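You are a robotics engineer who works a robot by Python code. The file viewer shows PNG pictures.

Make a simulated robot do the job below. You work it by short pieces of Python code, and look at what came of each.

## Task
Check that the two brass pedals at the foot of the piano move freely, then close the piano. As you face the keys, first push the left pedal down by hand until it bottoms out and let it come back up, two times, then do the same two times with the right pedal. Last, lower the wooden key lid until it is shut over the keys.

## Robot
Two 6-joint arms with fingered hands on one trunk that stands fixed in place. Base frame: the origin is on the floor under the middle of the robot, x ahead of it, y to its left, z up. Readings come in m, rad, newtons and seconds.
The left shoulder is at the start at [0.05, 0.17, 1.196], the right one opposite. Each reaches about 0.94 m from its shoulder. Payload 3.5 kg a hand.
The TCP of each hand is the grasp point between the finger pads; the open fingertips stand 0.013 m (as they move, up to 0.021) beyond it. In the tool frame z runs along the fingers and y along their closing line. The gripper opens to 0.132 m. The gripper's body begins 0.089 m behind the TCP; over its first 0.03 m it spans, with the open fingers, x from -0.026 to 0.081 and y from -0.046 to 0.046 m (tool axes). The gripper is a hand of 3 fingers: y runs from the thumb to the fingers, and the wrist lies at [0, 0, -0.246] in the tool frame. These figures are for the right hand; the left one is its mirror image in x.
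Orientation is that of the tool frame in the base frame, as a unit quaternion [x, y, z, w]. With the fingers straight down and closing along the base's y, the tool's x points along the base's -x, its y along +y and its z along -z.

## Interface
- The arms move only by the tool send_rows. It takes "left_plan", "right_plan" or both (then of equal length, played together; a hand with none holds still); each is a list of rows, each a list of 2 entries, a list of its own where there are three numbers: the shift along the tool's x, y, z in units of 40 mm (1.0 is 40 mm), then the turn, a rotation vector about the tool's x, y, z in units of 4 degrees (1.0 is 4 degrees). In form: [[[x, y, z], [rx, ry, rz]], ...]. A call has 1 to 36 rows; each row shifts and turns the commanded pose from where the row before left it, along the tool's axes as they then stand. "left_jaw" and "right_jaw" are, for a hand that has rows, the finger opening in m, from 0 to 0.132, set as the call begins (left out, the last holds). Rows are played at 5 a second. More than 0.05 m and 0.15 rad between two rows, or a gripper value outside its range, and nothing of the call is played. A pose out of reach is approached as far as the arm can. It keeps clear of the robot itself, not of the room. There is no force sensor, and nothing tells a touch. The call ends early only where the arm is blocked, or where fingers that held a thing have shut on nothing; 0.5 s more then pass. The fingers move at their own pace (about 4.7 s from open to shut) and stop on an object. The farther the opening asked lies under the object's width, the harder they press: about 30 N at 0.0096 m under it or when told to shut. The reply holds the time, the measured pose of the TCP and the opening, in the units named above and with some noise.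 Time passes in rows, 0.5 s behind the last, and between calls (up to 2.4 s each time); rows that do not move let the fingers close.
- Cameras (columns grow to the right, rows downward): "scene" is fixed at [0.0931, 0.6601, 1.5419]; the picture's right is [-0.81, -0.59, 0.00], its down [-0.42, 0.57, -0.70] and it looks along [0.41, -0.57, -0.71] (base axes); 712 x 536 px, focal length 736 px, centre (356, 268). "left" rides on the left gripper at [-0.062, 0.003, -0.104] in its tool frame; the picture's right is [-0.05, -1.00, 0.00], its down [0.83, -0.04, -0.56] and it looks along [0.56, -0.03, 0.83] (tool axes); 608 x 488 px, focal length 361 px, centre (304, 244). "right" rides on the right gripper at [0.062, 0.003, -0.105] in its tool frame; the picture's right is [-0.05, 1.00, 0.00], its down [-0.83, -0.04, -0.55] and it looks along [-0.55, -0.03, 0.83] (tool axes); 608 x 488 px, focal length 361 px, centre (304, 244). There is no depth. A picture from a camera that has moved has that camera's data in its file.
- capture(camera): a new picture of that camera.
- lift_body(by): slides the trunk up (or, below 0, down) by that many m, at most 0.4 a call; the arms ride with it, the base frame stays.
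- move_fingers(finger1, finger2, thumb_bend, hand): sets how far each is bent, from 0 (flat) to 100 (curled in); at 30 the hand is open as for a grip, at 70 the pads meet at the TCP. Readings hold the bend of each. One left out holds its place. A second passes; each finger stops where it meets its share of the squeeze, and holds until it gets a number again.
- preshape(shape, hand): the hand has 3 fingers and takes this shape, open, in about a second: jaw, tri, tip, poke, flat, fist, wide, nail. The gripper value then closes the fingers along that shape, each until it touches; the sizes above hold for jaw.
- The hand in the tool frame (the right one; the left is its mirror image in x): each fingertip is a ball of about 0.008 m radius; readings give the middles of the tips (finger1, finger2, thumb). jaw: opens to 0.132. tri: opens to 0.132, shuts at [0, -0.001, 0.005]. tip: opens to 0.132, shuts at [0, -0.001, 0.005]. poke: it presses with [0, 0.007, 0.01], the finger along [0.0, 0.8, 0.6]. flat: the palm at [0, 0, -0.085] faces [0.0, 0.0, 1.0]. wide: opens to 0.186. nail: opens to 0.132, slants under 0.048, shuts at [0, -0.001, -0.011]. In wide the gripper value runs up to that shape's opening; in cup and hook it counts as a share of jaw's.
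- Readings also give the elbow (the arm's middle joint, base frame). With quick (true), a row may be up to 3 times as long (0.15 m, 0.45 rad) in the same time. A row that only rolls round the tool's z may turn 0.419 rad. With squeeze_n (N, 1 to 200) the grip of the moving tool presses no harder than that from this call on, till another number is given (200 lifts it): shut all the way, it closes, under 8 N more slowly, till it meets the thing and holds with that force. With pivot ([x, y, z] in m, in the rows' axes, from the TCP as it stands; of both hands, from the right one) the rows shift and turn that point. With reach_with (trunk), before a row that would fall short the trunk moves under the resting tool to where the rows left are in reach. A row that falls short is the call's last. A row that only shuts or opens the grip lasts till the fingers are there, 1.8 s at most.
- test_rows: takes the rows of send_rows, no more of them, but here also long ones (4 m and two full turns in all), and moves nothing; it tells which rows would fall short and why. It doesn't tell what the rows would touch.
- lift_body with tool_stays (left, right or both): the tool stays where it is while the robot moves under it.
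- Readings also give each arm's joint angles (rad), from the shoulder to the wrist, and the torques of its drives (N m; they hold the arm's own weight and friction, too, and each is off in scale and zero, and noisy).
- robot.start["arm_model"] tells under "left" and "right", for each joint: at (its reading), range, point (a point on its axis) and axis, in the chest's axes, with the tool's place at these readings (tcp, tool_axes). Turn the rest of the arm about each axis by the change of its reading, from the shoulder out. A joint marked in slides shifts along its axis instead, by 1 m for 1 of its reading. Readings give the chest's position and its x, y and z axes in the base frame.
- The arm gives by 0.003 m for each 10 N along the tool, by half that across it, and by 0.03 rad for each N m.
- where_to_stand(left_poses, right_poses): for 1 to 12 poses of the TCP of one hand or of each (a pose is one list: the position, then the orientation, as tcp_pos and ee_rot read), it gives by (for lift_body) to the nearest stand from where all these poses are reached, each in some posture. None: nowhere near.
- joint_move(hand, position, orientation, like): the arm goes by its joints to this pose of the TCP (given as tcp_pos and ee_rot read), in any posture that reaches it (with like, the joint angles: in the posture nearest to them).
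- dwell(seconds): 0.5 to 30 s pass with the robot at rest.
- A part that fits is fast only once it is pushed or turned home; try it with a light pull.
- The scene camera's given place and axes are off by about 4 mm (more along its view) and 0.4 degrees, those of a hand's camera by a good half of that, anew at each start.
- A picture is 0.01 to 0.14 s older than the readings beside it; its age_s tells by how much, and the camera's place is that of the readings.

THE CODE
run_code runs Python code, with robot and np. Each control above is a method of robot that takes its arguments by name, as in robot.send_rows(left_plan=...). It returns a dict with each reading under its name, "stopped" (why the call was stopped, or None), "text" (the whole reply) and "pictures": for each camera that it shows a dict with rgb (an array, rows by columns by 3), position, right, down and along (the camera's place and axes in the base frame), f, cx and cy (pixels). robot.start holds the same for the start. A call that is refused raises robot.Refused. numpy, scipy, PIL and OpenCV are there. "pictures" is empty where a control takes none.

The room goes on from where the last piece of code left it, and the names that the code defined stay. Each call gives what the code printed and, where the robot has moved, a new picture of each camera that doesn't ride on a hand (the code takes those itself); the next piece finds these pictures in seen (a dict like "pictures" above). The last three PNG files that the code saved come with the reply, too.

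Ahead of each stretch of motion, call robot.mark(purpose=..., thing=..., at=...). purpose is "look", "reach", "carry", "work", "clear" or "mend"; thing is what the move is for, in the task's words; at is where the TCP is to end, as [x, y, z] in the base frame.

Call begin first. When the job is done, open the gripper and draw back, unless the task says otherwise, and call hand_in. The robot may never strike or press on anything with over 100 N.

Request:
begin()

```text
The code runs in /workdir/runs/start0.
t: 0.0
left_tcp_pos: [0.5931, 0.3138, 1.1931]
left_ee_rot: [0.0, 1.0, 0.001, 0.0]
left_width: 0.1315
left_shape: jaw
left_bend: [30.0, 30.0, 30.0]
left_fingertips: [[-0.0111, 0.0746, 0.0048], [0.0117, 0.0741, 0.0046], [-0.0003, -0.0752, 0.0036]]
left_joint angles: [0.26, 1.984, 0.0, 0.192, 0.0, -1.984, 1.311]
left_joint torques: [-0.22, 11.52, 0.22, 6.59, -0.13, -0.03, -0.05]
left_elbow: [0.5009, 0.2895, 1.4018]
right_tcp_pos: [0.498, -0.1618, 1.1564]
right_ee_rot: [0.0, 1.0, 0.0, 0.0]
right_width: 0.1318
right_shape: jaw
right_bend: [30.0, 30.0, 30.0]
right_fingertips: [[0.0117, 0.0737, 0.0042], [-0.0117, 0.074, 0.0046], [0.0, -0.075, 0.0045]]
right_joint angles: [-0.019, 2.005, 0.0, 0.073, 0.0, -2.005, -1.552]
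right_joint torques: [-0.28, 12.37, -0.59, 9.03, 0.05, 0.01, -0.03]
right_elbow: [0.408, -0.1631, 1.3618]
trunk travel left (down, up): [-0.681, 0.029]
chest position: [0.0002, -0.0001, 1.1955]
chest axes: [[1.0, -0.0002, -0.0009], [0.0002, 1.0, -0.0002], [0.0009, 0.0002, 1.0]]
at 0 s; pictures: scene
```

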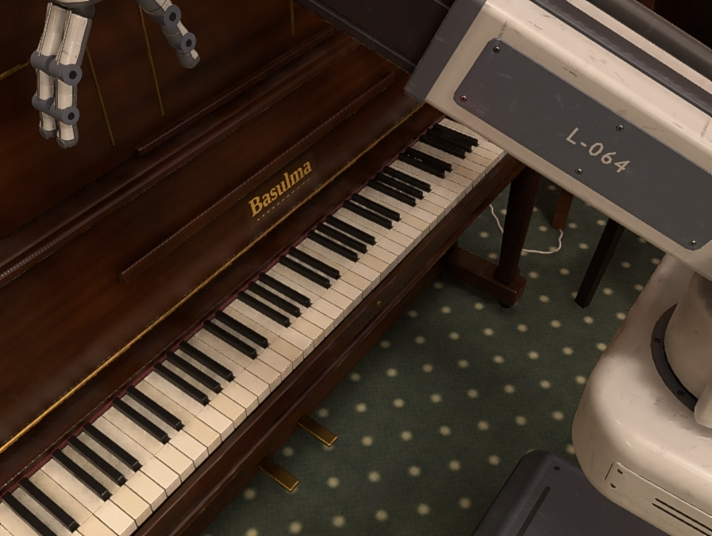

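```python
import json
from PIL import Image
print(robot.start.keys())
print(json.dumps(robot.start["arm_model"],default=str))
for c in ["scene","left","right"]:
    r=robot.capture(camera=c)
    p=r["pictures"][c]
    print(c,{k:v for k,v in p.items() if k!='rgb'})
    im=Image.fromarray(p["rgb"]); im=im.resize((im.width*2,im.height*2),Image.LANCZOS); im.save(c+".png")
print(r['text'])
print([m for m in dir(robot) if not m.startswith('_')])
```

```text
dict_keys(['stopped', 'text', 't', 'left_tcp_pos', 'left_ee_rot', 'left_width', 'left_shape', 'left_bend', 'left_fingertips', 'left_joint angles', 'left_joint torques', 'left_elbow', 'right_tcp_pos', 'right_ee_rot', 'right_width', 'right_shape', 'right_bend', 'right_fingertips', 'right_joint angles', 'right_joint torques', 'right_elbow', 'trunk travel left (down, up)', 'chest position', 'chest axes', 'pictures', 'arm_model'])
{"left": {"at": [0.25936, 1.98392, 0.0, 0.19164, -0.00017, -1.98374, 1.31109], "range": [[-1.8675, 1.8675], [0.66323, 2.40855], [0.0, 0.0], [0.0, 0.27925], [-2.86234, 2.86234], [-2.00713, 2.00713], [-3.00197, 3.00197]], "point": [[0.049, 0.1698, -0.1292], [0.0489, 0.1698, 0.0008], [0.3144, 0.2402, 0.1215], [0.5017, 0.2899, 0.2067], [0.5017, 0.2899, 0.2067], [0.5902, 0.3134, 0.2469], [0.5902, 0.3134, 0.1819]], "axis": [[-0.0009, -0.0002, 1.0], [0.2565, -0.9665, 0.0], [0.0, 0.0, 0.0], [0.8849, 0.2349, 0.4023], [-0.8849, -0.2349, -0.4023], [0.2566, -0.9665, -0.0001], [-0.001, -0.0003, 1.0]], "slides": [false, false, false, true, false, false, false], "tcp": [0.5904, 0.3135, 0.0005], "tool_axes": [[-1.0, 0.0003, -0.001], [0.0003, 1.0, 0.0003], [0.001, 0.0003, -1.0]]}, "right": {"at": [-0.0185, 2.00538, 0.0, 0.07383, -0.00035, -2.00538, -1.5523], "range": [[-1.8675, 1.8675], [0.66323, 2.40855], [0.0, 0.0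], [0.0, 0.27925], [-2.86234, 2.86234], [-2.00713, 2.00713], [-3.00197, 3.00197]], "point": [[0.049, -0.1702, -0.1292], [0.0489, -0.1702, 0.0008], [0.3209, -0.1652, 0.1273], [0.4059, -0.1636, 0.1669], [0.4059, -0.1636, 0.1669], [0.4965, -0.162, 0.2091], [0.4966, -0.162, 0.1441]], "axis": [[0.0009, 0.0002, -1.0], [0.0186, -0.9998, -0.0002], [0.0, 0.0, 0.0], [0.9065, 0.0168, 0.4219], [0.9065, 0.0168, 0.4219], [0.0184, -0.9998, 0.0002], [0.001, -0.0002, -1.0]], "slides": [false, false, false, true, false, false, false], "tcp": [0.4968, -0.162, -0.0372], "tool_axes": [[-1.0, 0.0, -0.001], [0.0, 1.0, -0.0002], [0.001, -0.0002, -1.0]]}}
scene {'position': array([0.0931, 0.6601, 1.5419]), 'right': array([-0.8096, -0.587 ,  0.    ]), 'down': array([-0.4168,  0.5749, -0.7041]), 'along': array([ 0.4133, -0.5701, -0.7101]), 'f': 736.3, 'cx': 356.0, 'cy': 268.0, 'age_s': 0.028}
left {'position': array([0.6548, 0.3172, 1.2976]), 'right': array([ 5.180e-02, -9.987e-01, -8.000e-04]), 'down': array([-0.83  , -0.0436,  0.5561]), 'along': array([-0.5554, -0.0282, -0.8311]), 'f': 360.6, 'cx': 304.0, 'cy': 244.0, 'age_s': 0.046}
right {'position': array([ 0.4367, -0.1579,  1.26  ]), 'right': array([ 0.0518,  0.9986, -0.001 ]), 'down': array([ 0.8311, -0.0426,  0.5544]), 'along': array([ 0.5537, -0.0296, -0.8322]), 'f': 360.6, 'cx': 304.0, 'cy': 244.0, 'age_s': 0.048}
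taken
['Refused', 'start']
at 0 s; pictures: scene.png, left.png, right.png
```

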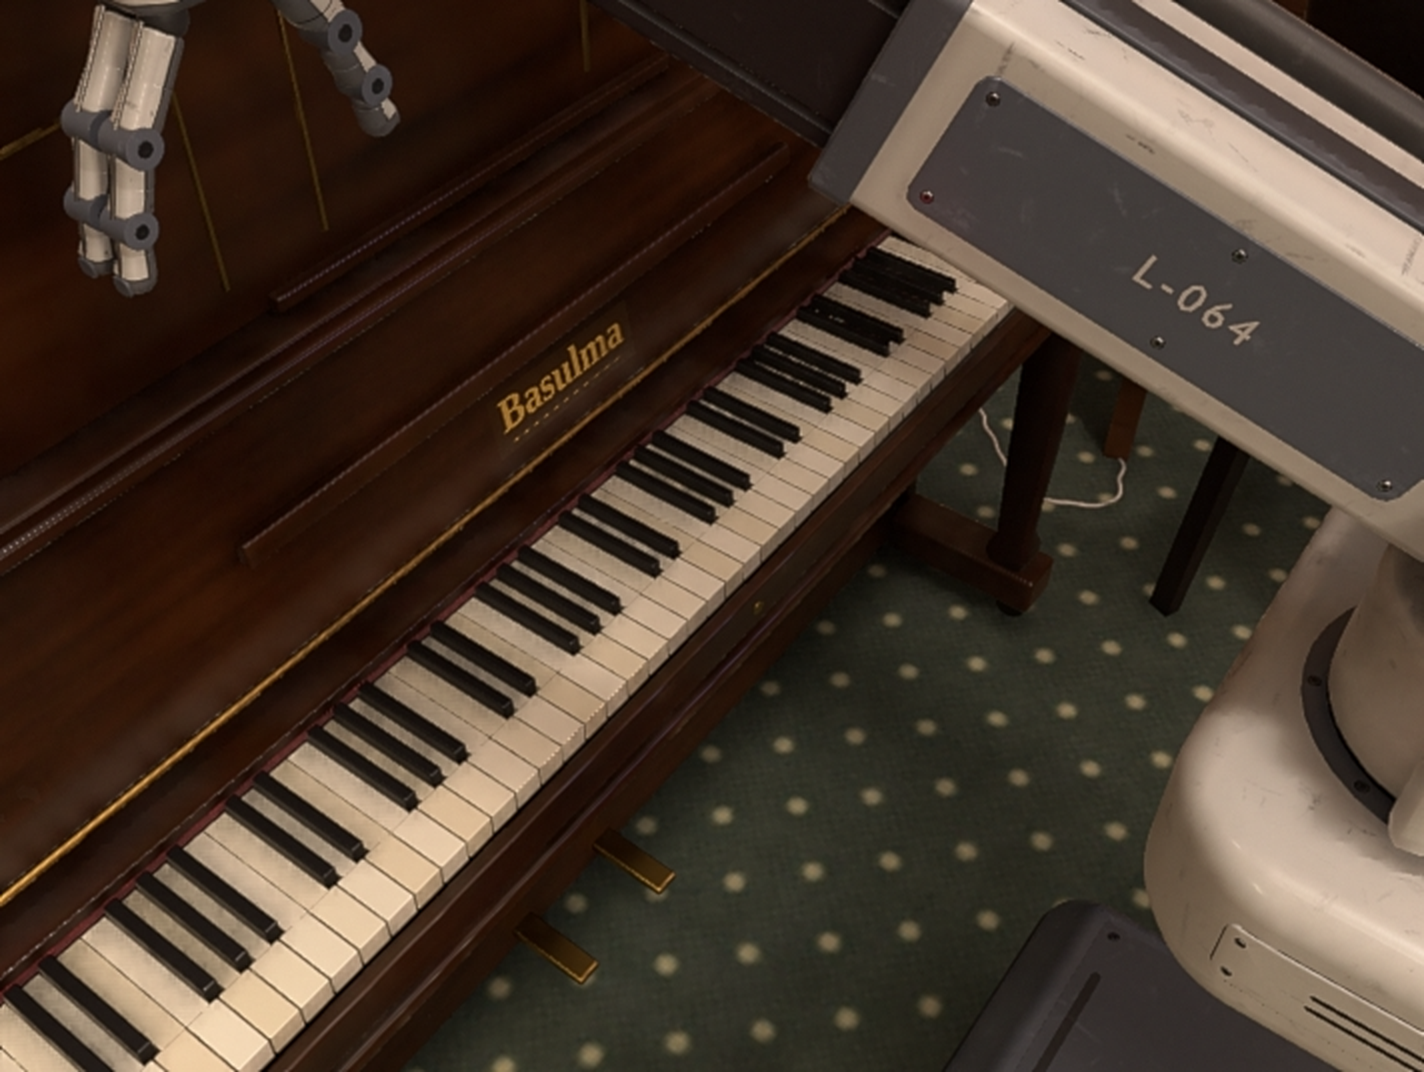

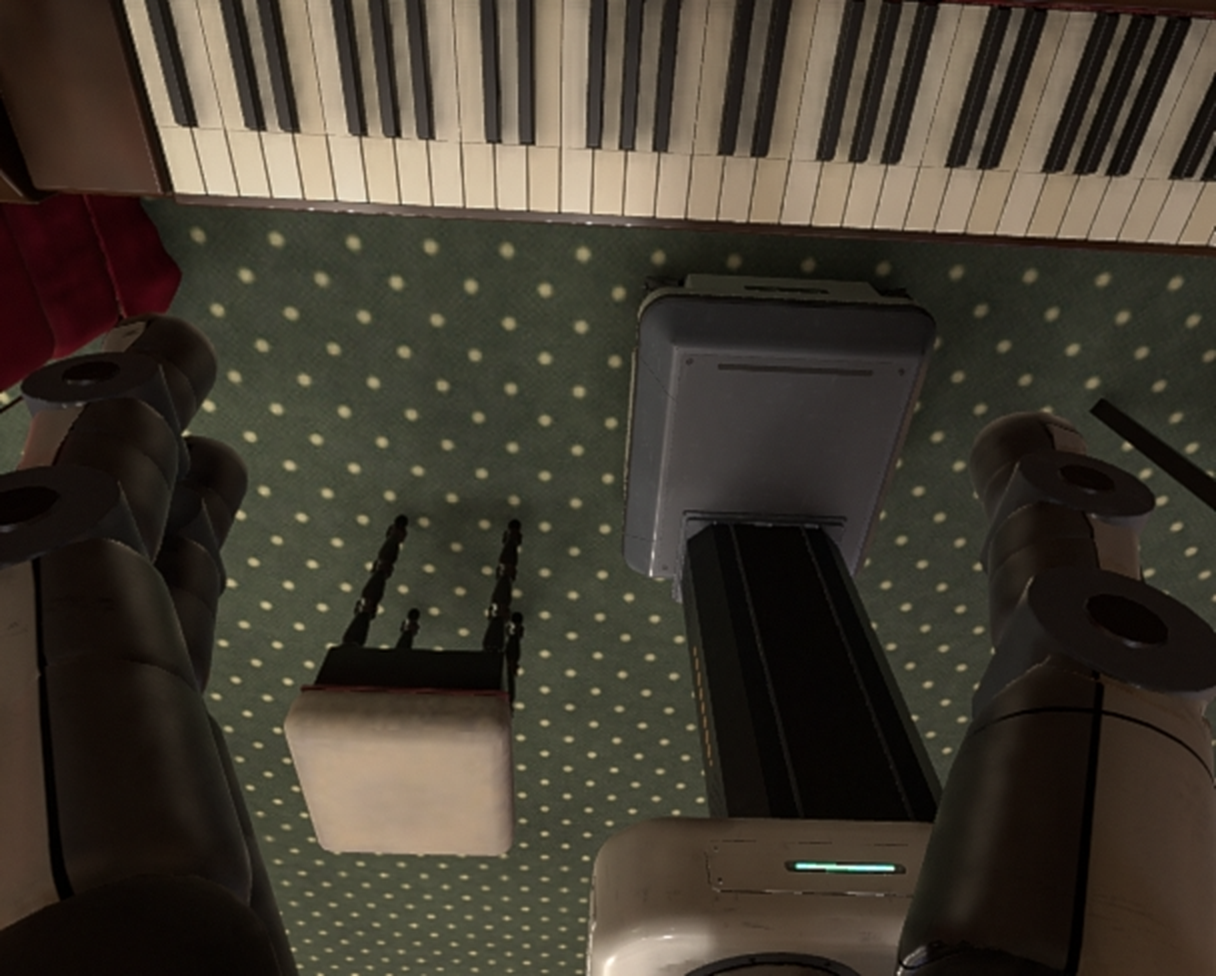

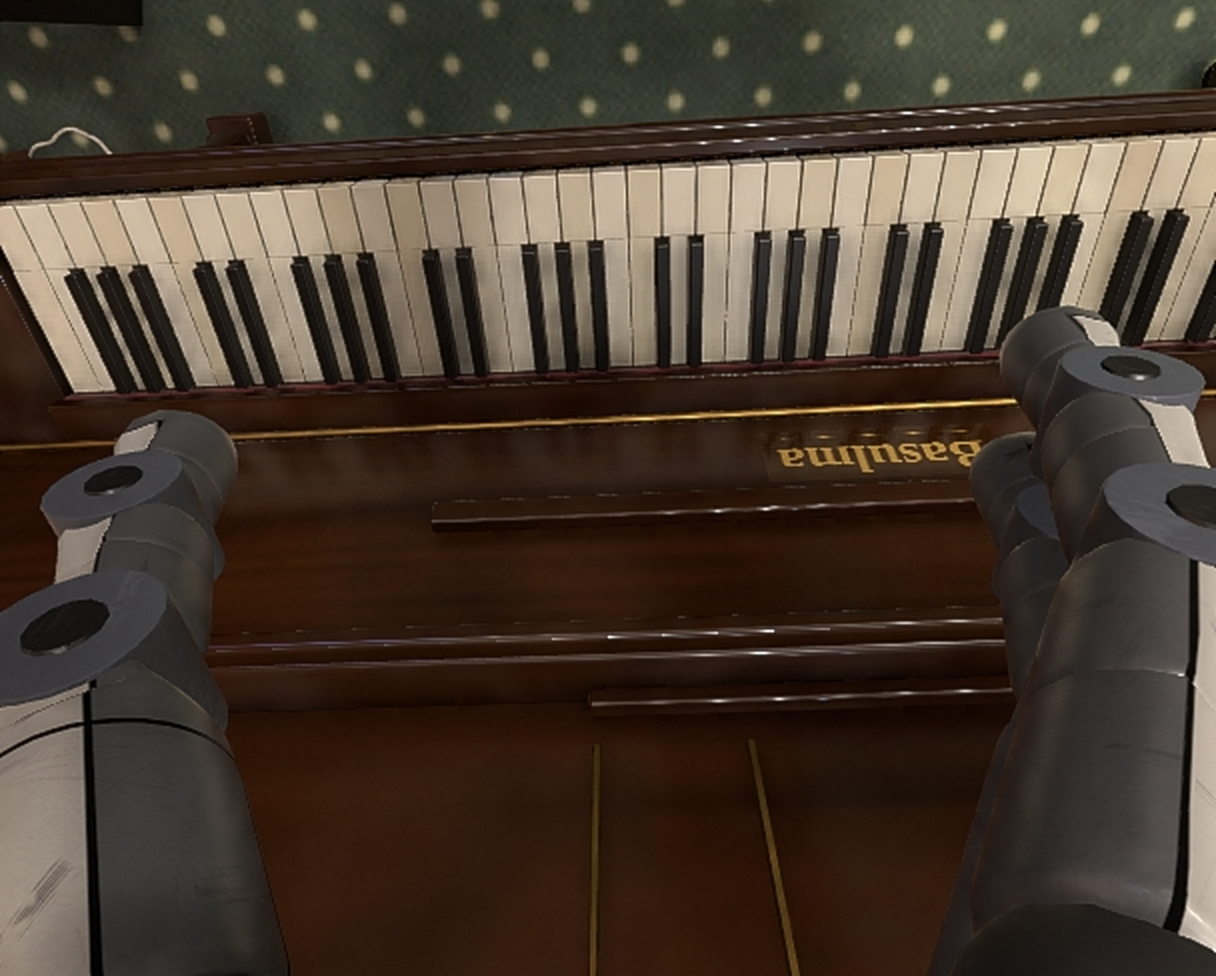

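```python
import cv2
from scipy.spatial.transform import Rotation as Rot
def cap(c,n=4):
    ps=[robot.capture(camera=c)["pictures"][c] for _ in range(n)]
    p=dict(ps[0]); p['rgb']=np.mean([q['rgb'].astype(float) for q in ps],0)
    for k in ['position','right','down','along']: p[k]=np.mean([q[k] for q in ps],0)
    return p
def show(p,name,box=None,s=2,g=0.55,pts=None,lines=None,grid=True):
    a=(255*(np.asarray(p['rgb'],float)/255)**g).clip(0,255).astype(np.uint8)
    x0,y0,x1,y1=box or (0,0,a.shape[1],a.shape[0])
    a=cv2.resize(a[y0:y1,x0:x1],None,fx=s,fy=s,interpolation=cv2.INTER_CUBIC)
    T=lambda u:(int(round((u[0]-x0+.5)*s-.5)),int(round((u[1]-y0+.5)*s-.5)))
    if grid:
        st=50 if s<4 else 20
        for x in range((x0//st+1)*st,x1,st):
            cv2.line(a,T((x,y0)),(T((x,y0))[0],10),(0,255,255),1); cv2.putText(a,str(x),(T((x,y0))[0]+2,20),0,.4,(0,255,255))
        for y in range((y0//st+1)*st,y1,st):
            cv2.line(a,T((x0,y)),(10,T((x0,y))[1]),(0,255,255),1); cv2.putText(a,str(y),(12,T((x0,y))[1]+4),0,.4,(0,255,255))
    for P in (pts or []): cv2.circle(a,T(proj(p,P)),3,(0,255,0),1)
    for A,B in (lines or []): cv2.line(a,T(proj(p,A)),T(proj(p,B)),(0,255,0),1)
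    Image.fromarray(a).save(name)
def ray(p,u,v):
    d=p['along']+p['right']*(u-p['cx'])/p['f']+p['down']*(v-p['cy'])/p['f']; return d/np.linalg.norm(d)
def proj(p,P):
    d=np.array(P,float)-p['position']; z=d@p['along']
    return np.array([p['cx']+p['f']*(d@p['right'])/z,p['cy']+p['f']*(d@p['down'])/z])
def onplane(p,u,v,ax,val):
    d=ray(p,u,v); return p['position']+d*(val-p['position'][ax])/d[ax]
def tri(*obs):
    A=np.zeros((3,3));b=np.zeros(3)
    for p,u,v in obs:
        d=ray(p,u,v);M=np.eye(3)-np.outer(d,d);A+=M;b+=M@p['position']
    X=np.linalg.solve(A,b)
    return X,[np.round(proj(p,X)-[u,v],1) for p,u,v in obs]
np.set_printoptions(precision=4,suppress=True)
S0=cap('scene',6);L0=cap('left');R0=cap('right',6)
show(S0,'s.png');show(R0,'r.png');show(S0,'s2.png',(220,380,380,520),7)
```

```text
at 0 s; pictures: s.png, r.png, s2.png
```

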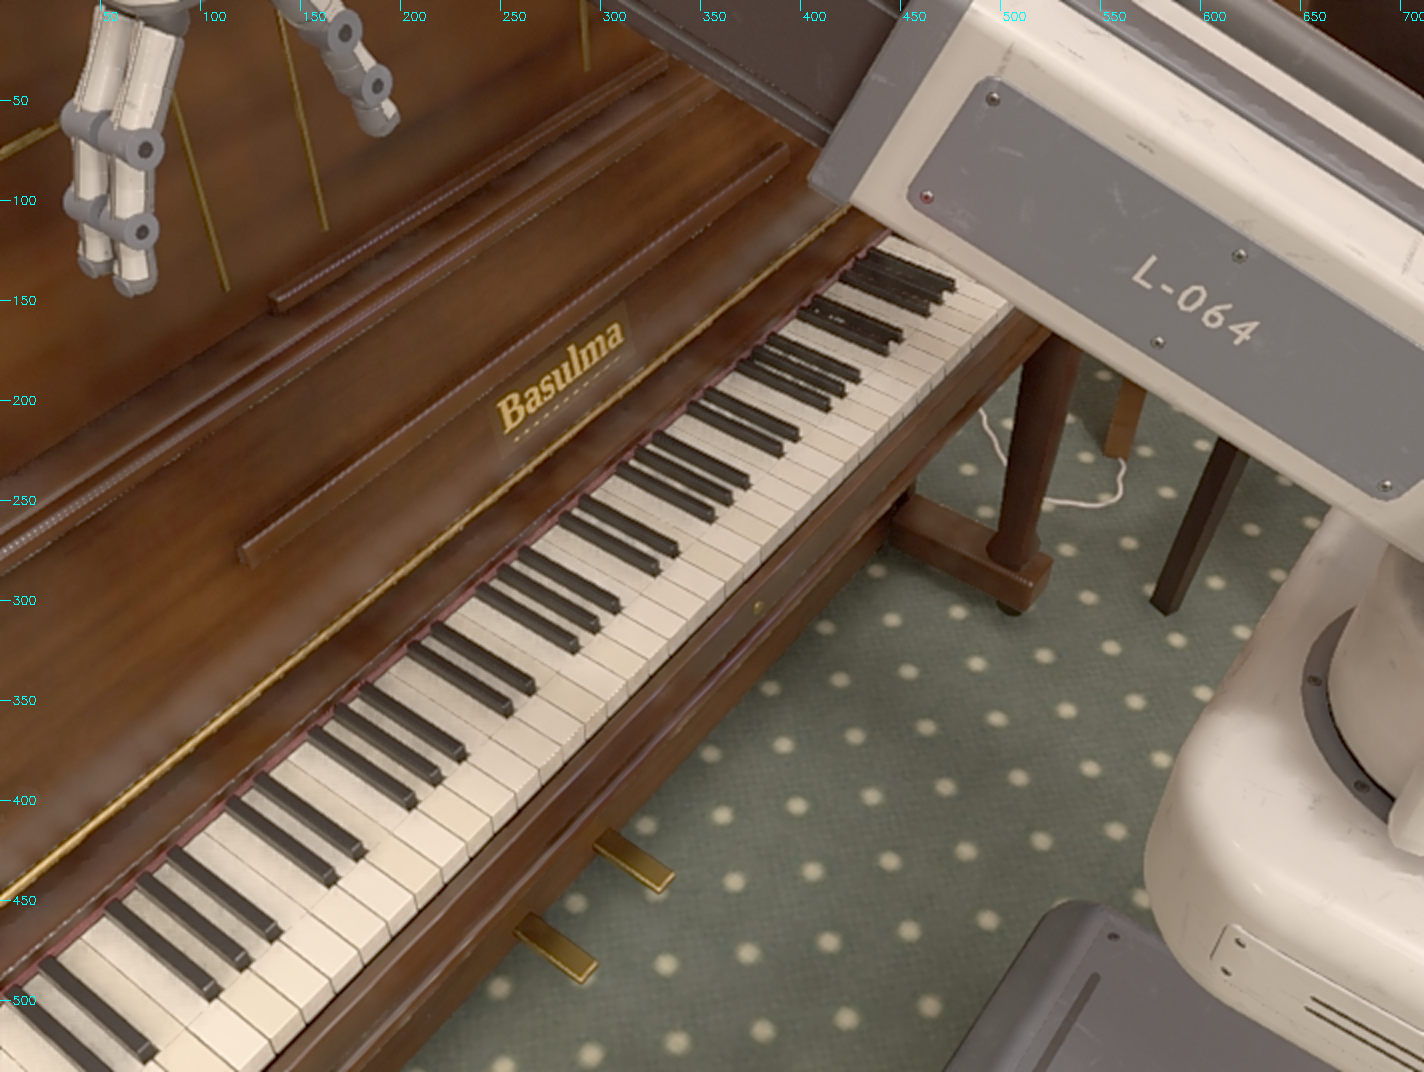

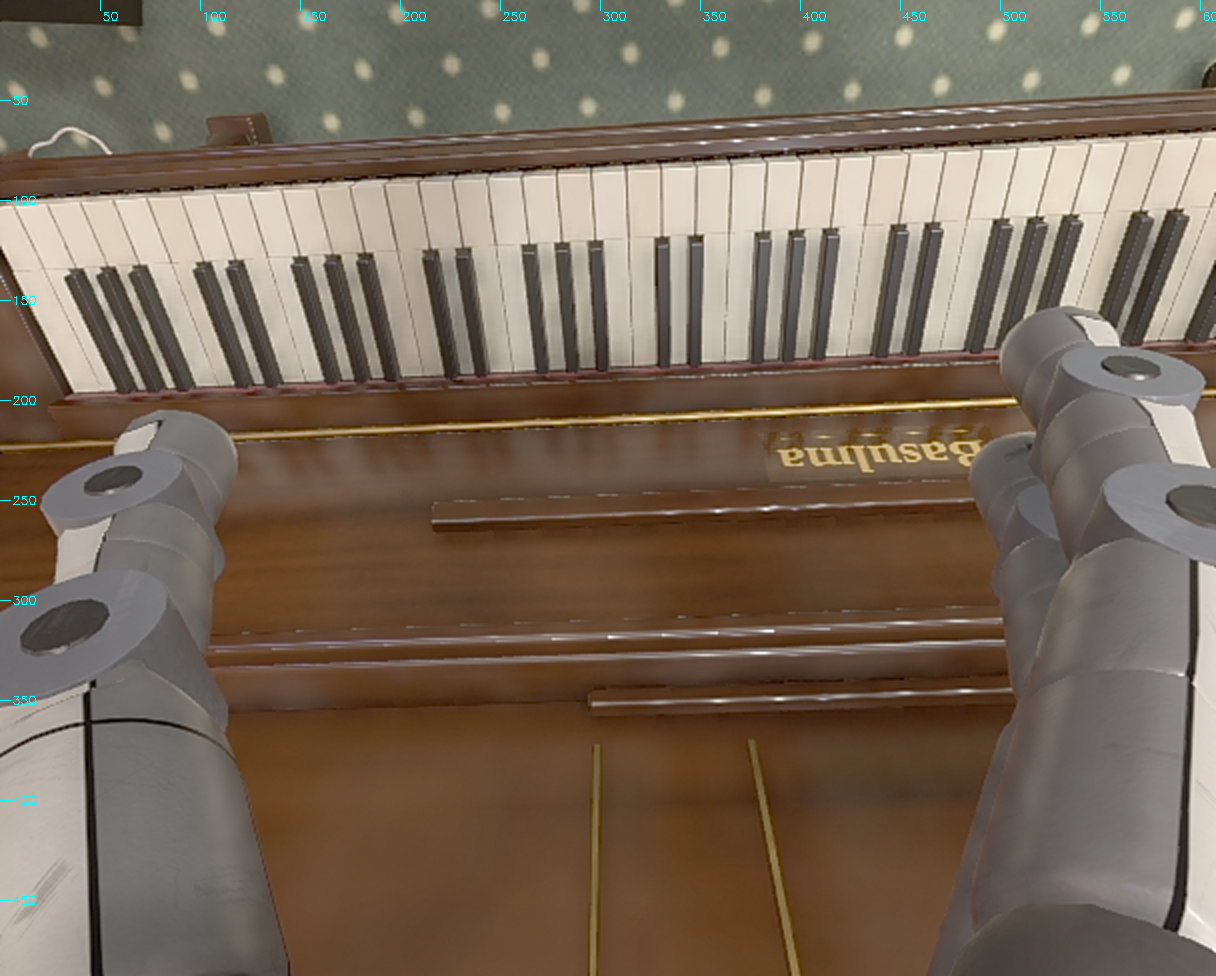

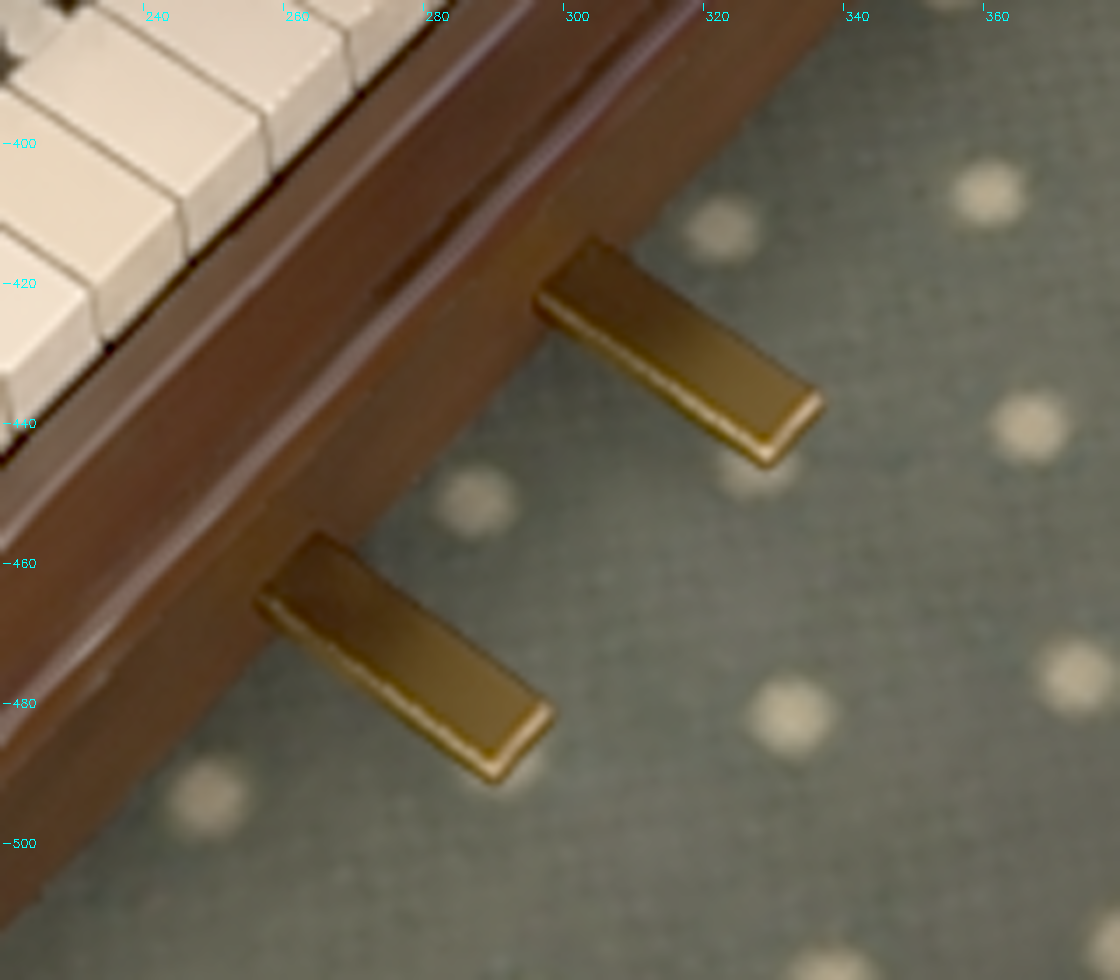

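```python
show(S0,'s.png',(280,0,480,160),6);show(R0,'r.png',(190,160,400,390),5);show(S0,'s2.png',(0,120,200,320),6)
print('ledge end',tri((S0,392,72),(R0,216,260)))
print('upper ledge end',tri((S0,333,29),(R0,295,351)))
print('gold',tri((S0,293,35),(R0,298,372)),tri((S0,293,35),(R0,376,370)))
print('a end',tri((S0,312,166),(R0,389,225)))
for z in [0.04,0.06,0.08]:
    print(z,[onplane(S0,u,v,2,z) for u,v in [(256,464),(264.5,456),(298,480),(289.5,489.5),(296,421),(304,413),(337,436),(329,444.5)]])
print('floor edge',onplane(S0,220,512,2,0),onplane(S0,338,380,2,0))
print('caster',onplane(S0,506,305,2,0))
```

```text
ledge end (array([ 0.7039, -0.2857,  0.8848]), [array([-0.5, -0.4]), array([-0.2, -0.8])])
upper ledge end (array([ 0.7514, -0.1845,  0.9933]), [array([-0.9, -1.7]), array([-0.1, -2.7])])
gold (array([ 0.8365, -0.1869,  0.9564]), [array([-0.9, -1.8]), array([-0. , -2.6])]) (array([ 0.7591, -0.0992,  1.0164]), [array([-0.7, -1.3]), array([-0.2, -2.1])])
a end (array([ 0.6969, -0.0542,  0.8301]), [array([-0.1, -0.1]), array([-0.1, -0.1])])
0.04 [array([0.783 , 0.0956, 0.04  ]), array([0.7808, 0.0688, 0.04  ]), array([0.6806, 0.0705, 0.04  ]), array([0.6813, 0.0995, 0.04  ]), array([ 0.7817, -0.0463,  0.04  ]), array([ 0.7804, -0.075 ,  0.04  ]), array([ 0.678 , -0.0708,  0.04  ]), array([ 0.6794, -0.0418,  0.04  ])]
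0.06 [array([0.7739, 0.1031, 0.06  ]), array([0.7717, 0.0766, 0.06  ]), array([0.6728, 0.0784, 0.06  ]), array([0.6734, 0.1069, 0.06  ]), array([ 0.7726, -0.0369,  0.06  ]), array([ 0.7712, -0.0652,  0.06  ]), array([ 0.6702, -0.0611,  0.06  ]), array([ 0.6716, -0.0325,  0.06  ])]
0.08 [array([0.7647, 0.1106, 0.08  ]), array([0.7625, 0.0845, 0.08  ]), array([0.6649, 0.0862, 0.08  ]), array([0.6656, 0.1144, 0.08  ]), array([ 0.7634, -0.0275,  0.08  ]), array([ 0.7621, -0.0554,  0.08  ]), array([ 0.6624, -0.0514,  0.08  ]), array([ 0.6638, -0.0232,  0.08  ])]
floor edge [0.7872 0.2169 0.    ] [ 0.7906 -0.2235  0.    ]
caster [ 0.5635 -0.7066  0.    ]
at 0 s; pictures: s.png, r.png, s2.png
```

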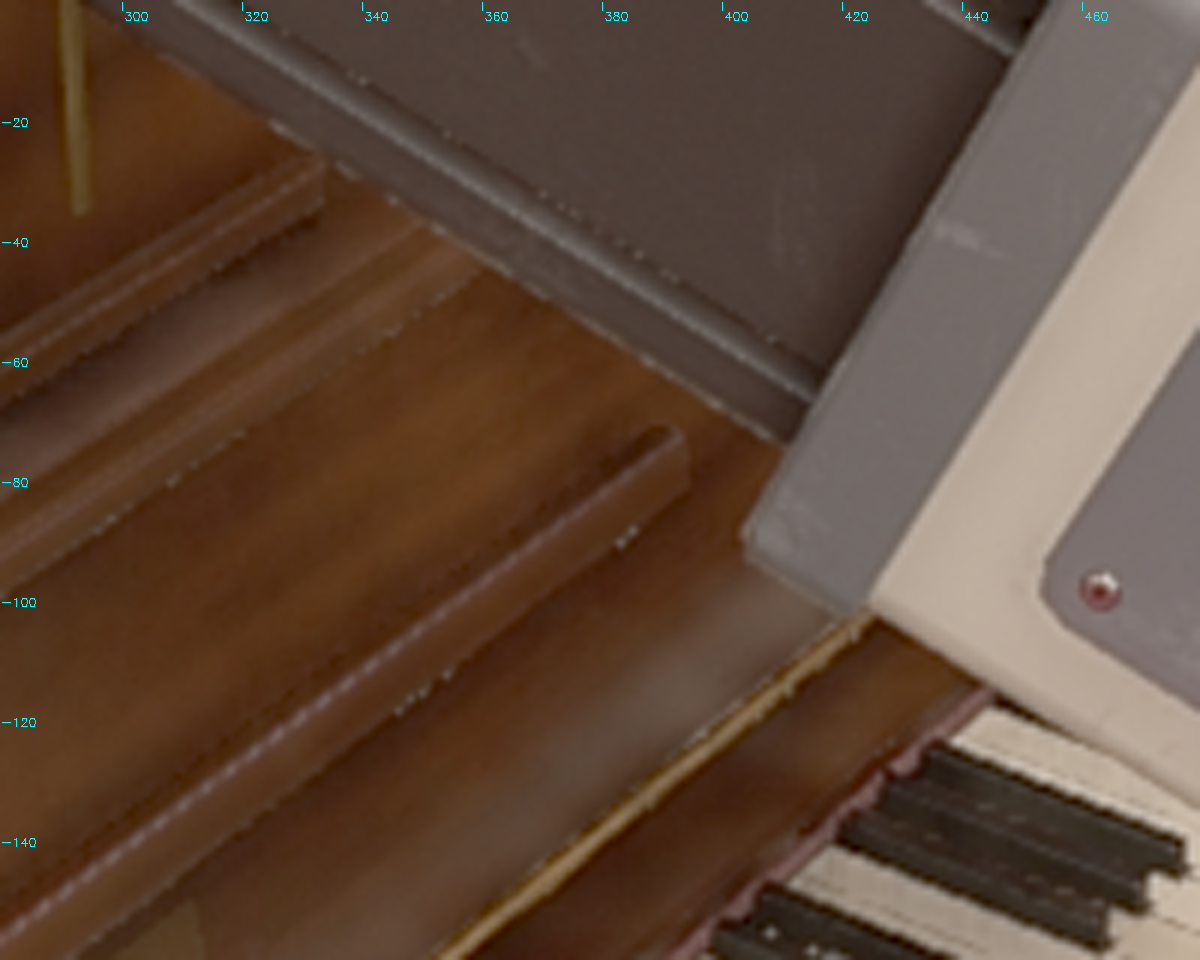

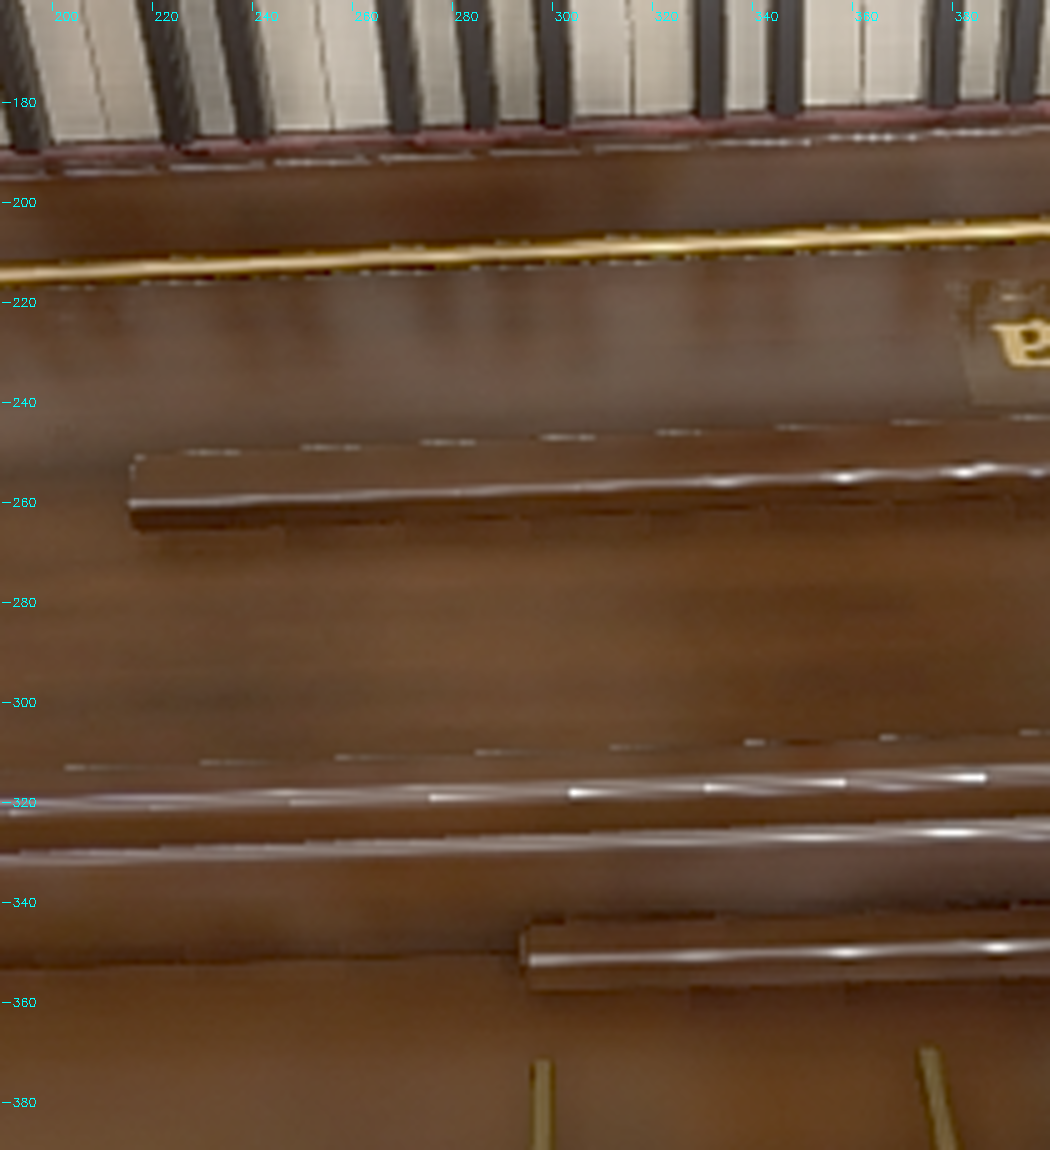

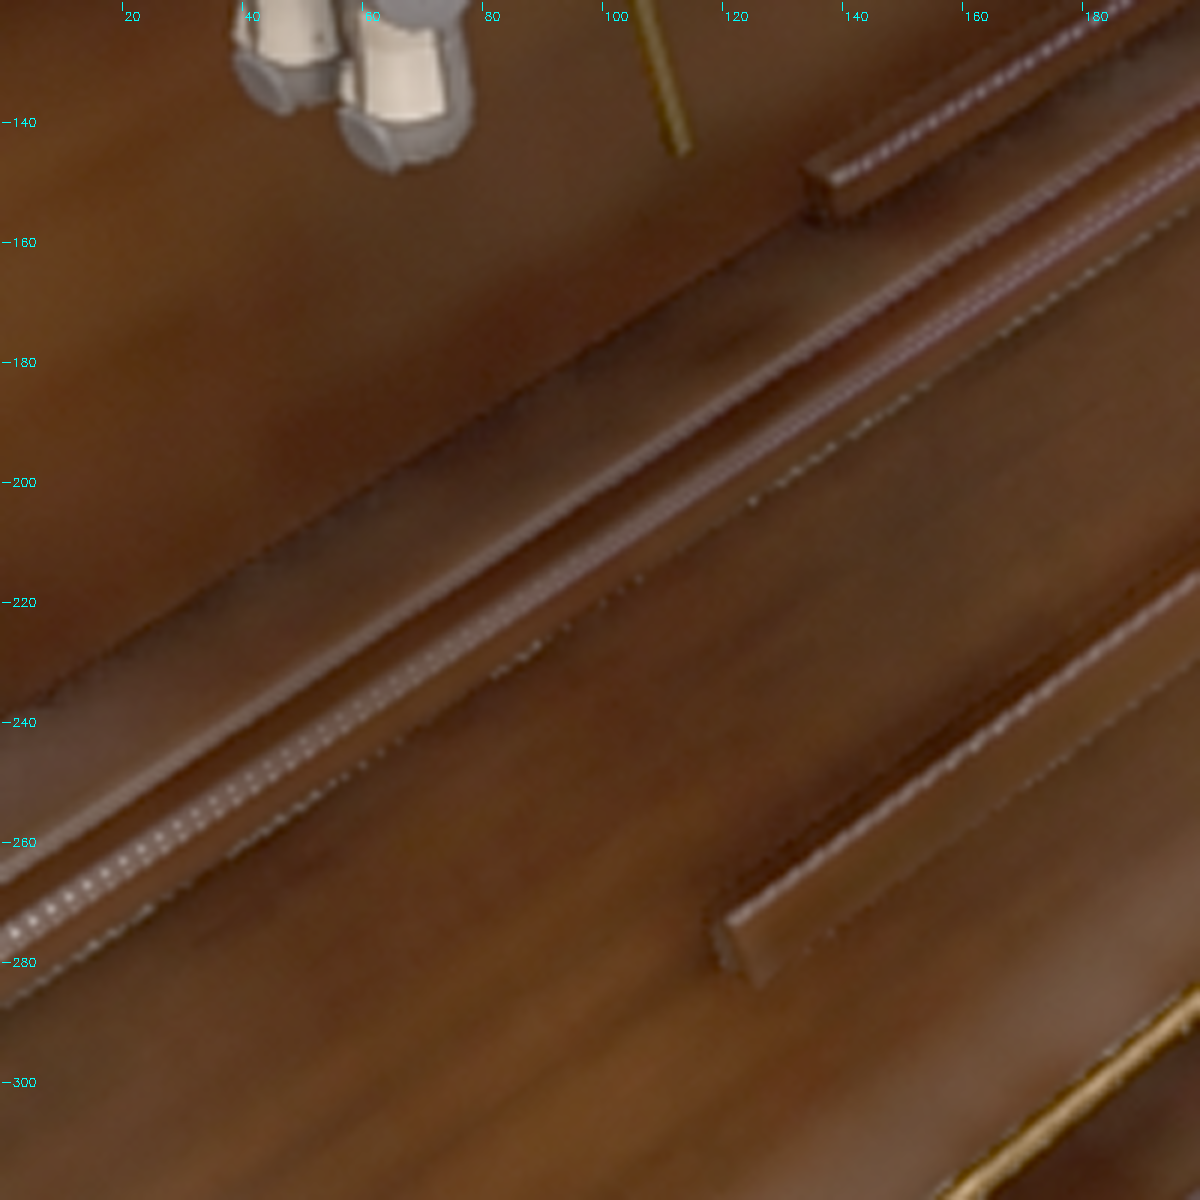

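```python
show(L0,'l.png')
# key pitch from right camera on planes
for z in [0.70,0.72,0.74,0.76]:
    print(z,'R keyfront',onplane(R0,100,96,2,z),onplane(R0,550,70,2,z),'S',onplane(S0,233,420,2,z),onplane(S0,435,219,2,z),'L',onplane(L0,86,96,2,z),onplane(L0,550,119,2,z))
    print('   back R',onplane(R0,36,196,2,z),onplane(R0,316,184,2,z),'S',onplane(S0,444,117,2,z),onplane(S0,200,325,2,z))
print('rail left end',onplane(S0,138,150,0,0.7514),'ledge left end',onplane(S0,120,273.5,0,0.7039))
print('table leg',onplane(S0,583,305,2,0),onplane(L0,549,203,2,0),'brown leg',onplane(S0,558,228,2,0))
print('stool legs',[onplane(L0,u,v,2,0) for u,v in [(200,260),(257,262),(206,306),(258,308)]])
print('stool top',[onplane(L0,u,v,2,0.5) for u,v in [(145,350),(255,350),(160,425),(255,425)]])
print('curtain',onplane(L0,90,135,2,0),onplane(L0,70,100,2,0))
for z in [0.15,0.2,0.25,0.3]:
    print(z,'base',onplane(L0,325,150,2,z),onplane(L0,462,152,2,z),onplane(S0,535,452,2,z))
print(tri((L0,451,185.5),(S0,556.5,468)))
for z in [0.45,0.6,0.75]: print('table corner',onplane(R0,71,12,2,z))
```

```text
0.7 R keyfront [ 0.5336 -0.463   0.7   ] [0.5324 0.1842 0.7   ] S [0.5483 0.3123 0.7   ] [ 0.5427 -0.1921  0.7   ] L [0.5159 0.6521 0.7   ] [ 0.5193 -0.0879  0.7   ]
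   back R [ 0.687  -0.6318  0.7   ] [ 0.6894 -0.1514  0.7   ] S [ 0.6914 -0.4682  0.7   ] [0.7015 0.2183 0.7   ]
0.72 R keyfront [ 0.5301 -0.4521  0.72  ] [0.529 0.172 0.72 ] S [0.5375 0.3206 0.72  ] [ 0.532  -0.1718  0.72  ] L [0.5206 0.6409 0.72  ] [ 0.5238 -0.0743  0.72  ]
   back R [ 0.678  -0.6149  0.72  ] [ 0.6804 -0.1516  0.72  ] S [ 0.6772 -0.4414  0.72  ] [0.6871 0.2288 0.72  ]
0.74 R keyfront [ 0.5267 -0.4412  0.74  ] [0.5255 0.1598 0.74  ] S [0.5266 0.3289 0.74  ] [ 0.5213 -0.1516  0.74  ] L [0.5252 0.6297 0.74  ] [ 0.5283 -0.0608  0.74  ]
   back R [ 0.6691 -0.598   0.74  ] [ 0.6713 -0.1519  0.74  ] S [ 0.663  -0.4146  0.74  ] [0.6726 0.2393 0.74  ]
0.76 R keyfront [ 0.5232 -0.4303  0.76  ] [0.5221 0.1475 0.76  ] S [0.5158 0.3371 0.76  ] [ 0.5106 -0.1313  0.76  ] L [0.5299 0.6185 0.76  ] [ 0.5329 -0.0472  0.76  ]
   back R [ 0.6602 -0.581   0.76  ] [ 0.6623 -0.1521  0.76  ] S [ 0.6488 -0.3878  0.76  ] [0.6582 0.2498 0.76  ]
rail left end [0.7514 0.2134 0.9957] ledge left end [0.7039 0.3156 0.8894]
table leg [ 0.3884 -0.8336  0.    ] [ 0.0373 -0.7004  0.    ] brown leg [ 0.5838 -1.0896  0.    ]
stool legs [array([-0.3225,  0.7323,  0.    ]), array([-0.3203,  0.4784,  0.    ]), array([-0.6021,  0.7332,  0.    ]), array([-0.6021,  0.4793,  0.    ])]
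stool top [array([-0.328 ,  0.7945,  0.5   ]), array([-0.3088,  0.4303,  0.5   ]), array([-0.7805,  0.8214,  0.5   ]), array([-0.7602,  0.441 ,  0.5   ])]
curtain [0.2192 1.0677 0.    ] [0.3373 1.1028 0.    ]
0.15 base [0.2597 0.229  0.15  ] [ 0.2764 -0.2189  0.15  ] [ 0.2695 -0.234   0.15  ]
0.2 base [0.277  0.2329 0.2   ] [ 0.2929 -0.1955  0.2   ] [ 0.2632 -0.2018  0.2   ]
0.25 base [0.2942 0.2367 0.25  ] [ 0.3094 -0.1722  0.25  ] [ 0.2569 -0.1697  0.25  ]
0.3 base [0.3114 0.2406 0.3   ] [ 0.3259 -0.1488  0.3   ] [ 0.2505 -0.1376  0.3   ]
(array([ 0.2057, -0.162 ,  0.2575]), [array([-1.1, -0.6]), array([ 1.4, -1.5])])
table corner [ 0.4268 -0.5992  0.45  ]
table corner [ 0.4287 -0.5175  0.6   ]
table corner [ 0.4305 -0.4358  0.75  ]
at 0 s; pictures: l.png
```

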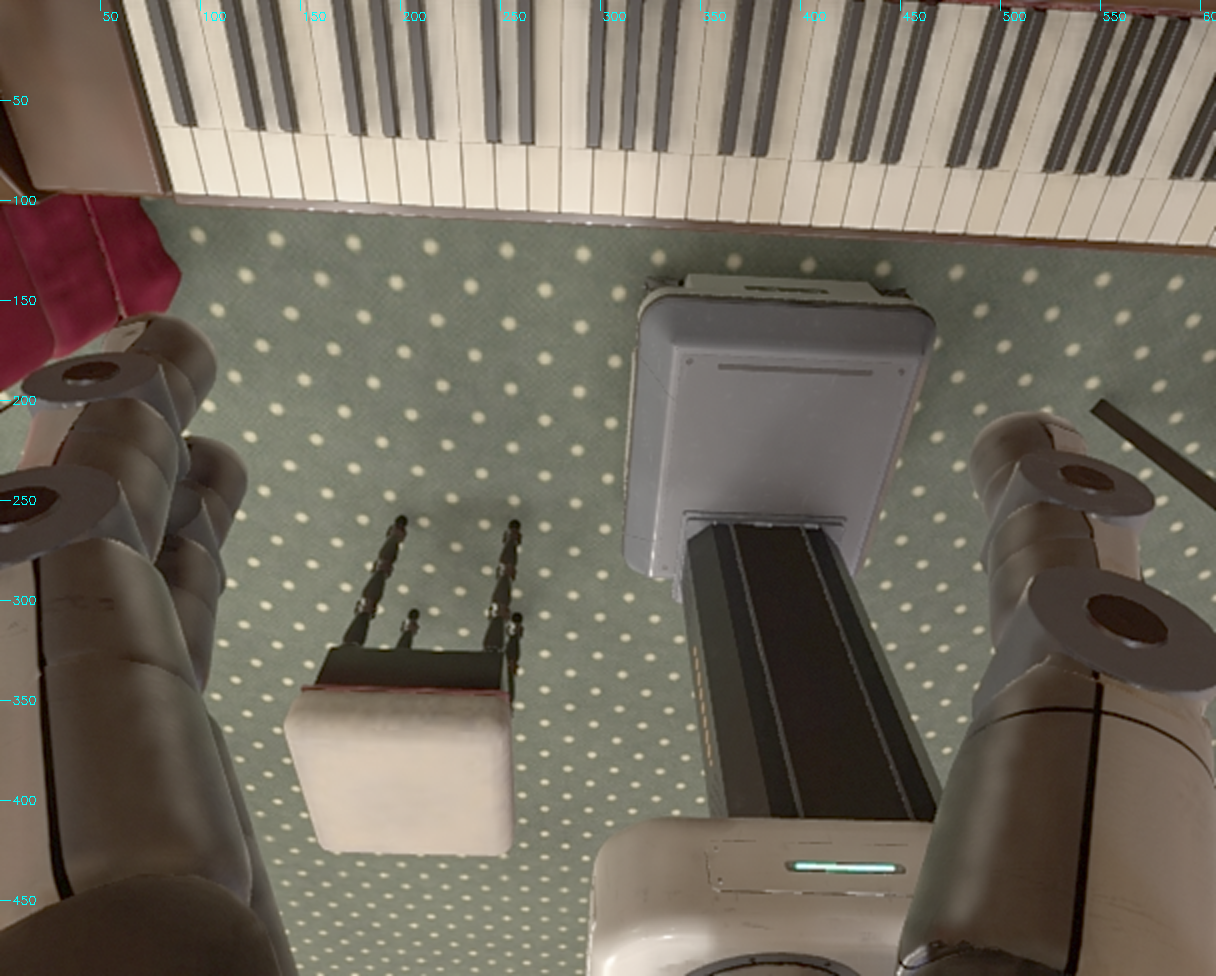

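```python
Rdown=Rot.from_quat([0,1,0,0])
def Ry(d): return Rot.from_euler('y',d,degrees=True)
def Rz(d): return Rot.from_euler('z',d,degrees=True)
def tilt(d): return Ry(-d)*Rdown     # fingers lean forward by d
print(tilt(10).as_matrix())
st=robot.start
cmd={h:(np.array(st[h+'_tcp_pos']),Rot.from_quat(st[h+'_ee_rot'])) for h in ['left','right']}
def ease(n,a=0.25):
    t=(np.arange(n)+.5)/n; v=np.minimum(1,np.minimum(t,1-t)/a); v=np.sin(v*np.pi/2); return np.cumsum(v)/v.sum()
def rows(h,poses):
    p,R=cmd[h];out=[]
    for q,Q in poses:
        d=R.inv().apply(np.array(q)-p);w=(R.inv()*Q).as_rotvec()
        out.append([(d/0.04).tolist(),(np.degrees(w)/4).tolist()]);p,R=np.array(q),Q
    return out
def mx(r): return max(np.linalg.norm(a[0])*.04 for a in r),max(np.radians(np.linalg.norm(a[1])*4) for a in r)
def brief(r,hs=('right',)):
    print('t',r['t'],'stopped',r['stopped'],'chest',r['chest position'])
    for h in hs:
        print(h,'tcp',r[h+'_tcp_pos'],'cmd',cmd[h][0],'rot err',np.degrees((Rot.from_quat(r[h+'_ee_rot'])*cmd[h][1].inv()).as_rotvec()).round(2),'w',r[h+'_width'],'bend',r[h+'_bend'])
        print('  q',r[h+'_joint angles'],'tau',r[h+'_joint torques'],'tips',r[h+'_fingertips'])
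def test(left=None,right=None):
    k={}
    if left: k['left_plan']=rows('left',left); print('L max',mx(k['left_plan']))
    if right: k['right_plan']=rows('right',right); print('R max',mx(k['right_plan']))
    print(robot.test_rows(**k)['text'])
def go(left=None,right=None,**k):
    global last
    if left: k['left_plan']=rows('left',left)
    if right: k['right_plan']=rows('right',right)
    r=robot.send_rows(**k); last=r
    if left: cmd['left']=(np.array(left[-1][0]),left[-1][1])
    if right: cmd['right']=(np.array(right[-1][0]),right[-1][1])
    brief(r,[h for h,x in (('left',left),('right',right)) if x])
    if r['stopped']: print(r['text'])
    return r
def sph(h,p,R,zs):
    w=np.array(p)-R.apply([0,0,.246])-[.05,.17 if h=='left' else -.17,zs]
    r=np.linalg.norm(w);return np.array([np.degrees(np.arctan2(w[1],w[0])),np.degrees(np.arcsin(w[2]/r)),r])
def unsph(h,s,R,zs):
    a,b=np.radians(s[:2]);return np.array([.05,.17 if h=='left' else -.17,zs])+s[2]*np.array([np.cos(a)*np.cos(b),np.sin(a)*np.cos(b),np.sin(b)])+R.apply([0,0,.246])
zs=1.196
sl0=sph('left',*cmd['left'],zs);sr0=sph('right',*cmd['right'],zs);print(sl0,sr0)
sl1=np.array([75,20,.445]);sr1=np.array([38,10,.435])
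PL=[];PR=[]
for s in ease(22):
    Q=Rz(125*s)*Rdown;PL.append((unsph('left',sl0+(sl1-sl0)*s,Q,zs),Q))
    Q=tilt(10*s);PR.append((unsph('right',sr0+(sr1-sr0)*s,Q,zs),Q))
print(PL[-1][0],PR[-1][0])
test(PL,PR)
for th in [10,15,20]:
    print(th,robot.where_to_stand(right_poses=[[.69,.09,.02]+tilt(th).as_quat().tolist(),[.69,-.05,.02]+tilt(th).as_quat().tolist()])['text'])
for x in [.76,.78,.8365]:
    print(x,[onplane(S0,u,v,0,x) for u,v in [(113,145),(163,115),(293,35)]],[onplane(R0,u,v,0,x) for u,v in [(376,370),(298,372)]])
```

```text
[[-0.9848  0.      0.1736]
 [ 0.      1.      0.    ]
 [-0.1736  0.     -0.9848]]
[14.7817 23.403   0.612 ] [ 1.0486 24.7326  0.4933]
[0.1582 0.5739 1.1022] [0.4303 0.0937 1.0293]
L max (np.float64(0.03255884032709313), np.float64(0.1210240748129855))
R max (np.float64(0.017469826797783906), np.float64(0.009681925985038819))
every row is in reach
left fingertips at the last pose, as now bent (base frame): [[0.089, 0.542, 1.098], [0.103, 0.522, 1.098], [0.218, 0.617, 1.099]]
right fingertips at the last pose, as now bent (base frame): [[0.419, 0.168, 1.023], [0.443, 0.168, 1.027], [0.431, 0.019, 1.026]]
10 by: None
15 by: None
20 by: None
0.76 [array([0.76  , 0.2401, 1.0152]), array([0.76  , 0.1584, 1.0139]), array([ 0.76  , -0.1016,  1.013 ])] [array([ 0.76  , -0.0993,  1.0183]), array([ 0.76  , -0.1813,  1.0177])]
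0.78 [array([0.78  , 0.2275, 0.9994]), array([0.78  , 0.1434, 0.9981]), array([ 0.78  , -0.1244,  0.9972])] [array([ 0.78  , -0.0957,  1.0034]), array([ 0.78  , -0.1827,  1.0027])]
0.8365 [array([0.8365, 0.1919, 0.9547]), array([0.8365, 0.1009, 0.9533]), array([ 0.8365, -0.189 ,  0.9524])] [array([ 0.8365, -0.0854,  0.9612]), array([ 0.8365, -0.1868,  0.9604])]
at 0 s; pictures: scene
```

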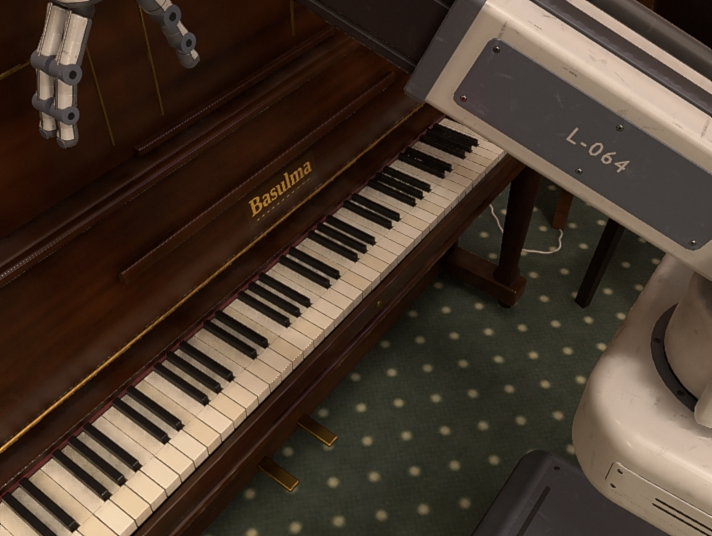

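```python
for y in [.09,-.05]:
  for z in [.02,.04,.07]:
    print(y,z,[(th,robot.where_to_stand(right_poses=[[.69,y,z]+tilt(th).as_quat().tolist()])['text']) for th in [0,10,20,30,40,50]])
```

```text
0.09 0.02 [(0, 'by: None'), (10, 'by: None'), (20, 'by: None'), (30, 'by: None'), (40, 'by: None'), (50, 'by: None')]
0.09 0.04 [(0, 'by: None'), (10, 'by: None'), (20, 'by: None'), (30, 'by: None'), (40, 'by: None'), (50, 'by: None')]
0.09 0.07 [(0, 'by: None'), (10, 'by: None'), (20, 'by: None'), (30, 'by: -0.6'), (40, 'by: -0.6'), (50, 'by: None')]
-0.05 0.02 [(0, 'by: None'), (10, 'by: None'), (20, 'by: None'), (30, 'by: -0.6'), (40, 'by: None'), (50, 'by: None')]
-0.05 0.04 [(0, 'by: None'), (10, 'by: None'), (20, 'by: -0.6'), (30, 'by: -0.6'), (40, 'by: -0.6'), (50, 'by: None')]
-0.05 0.07 [(0, 'by: None'), (10, 'by: None'), (20, 'by: -0.6'), (30, 'by: -0.6'), (40, 'by: -0.6'), (50, 'by: None')]
at 0 s; pictures: scene
```

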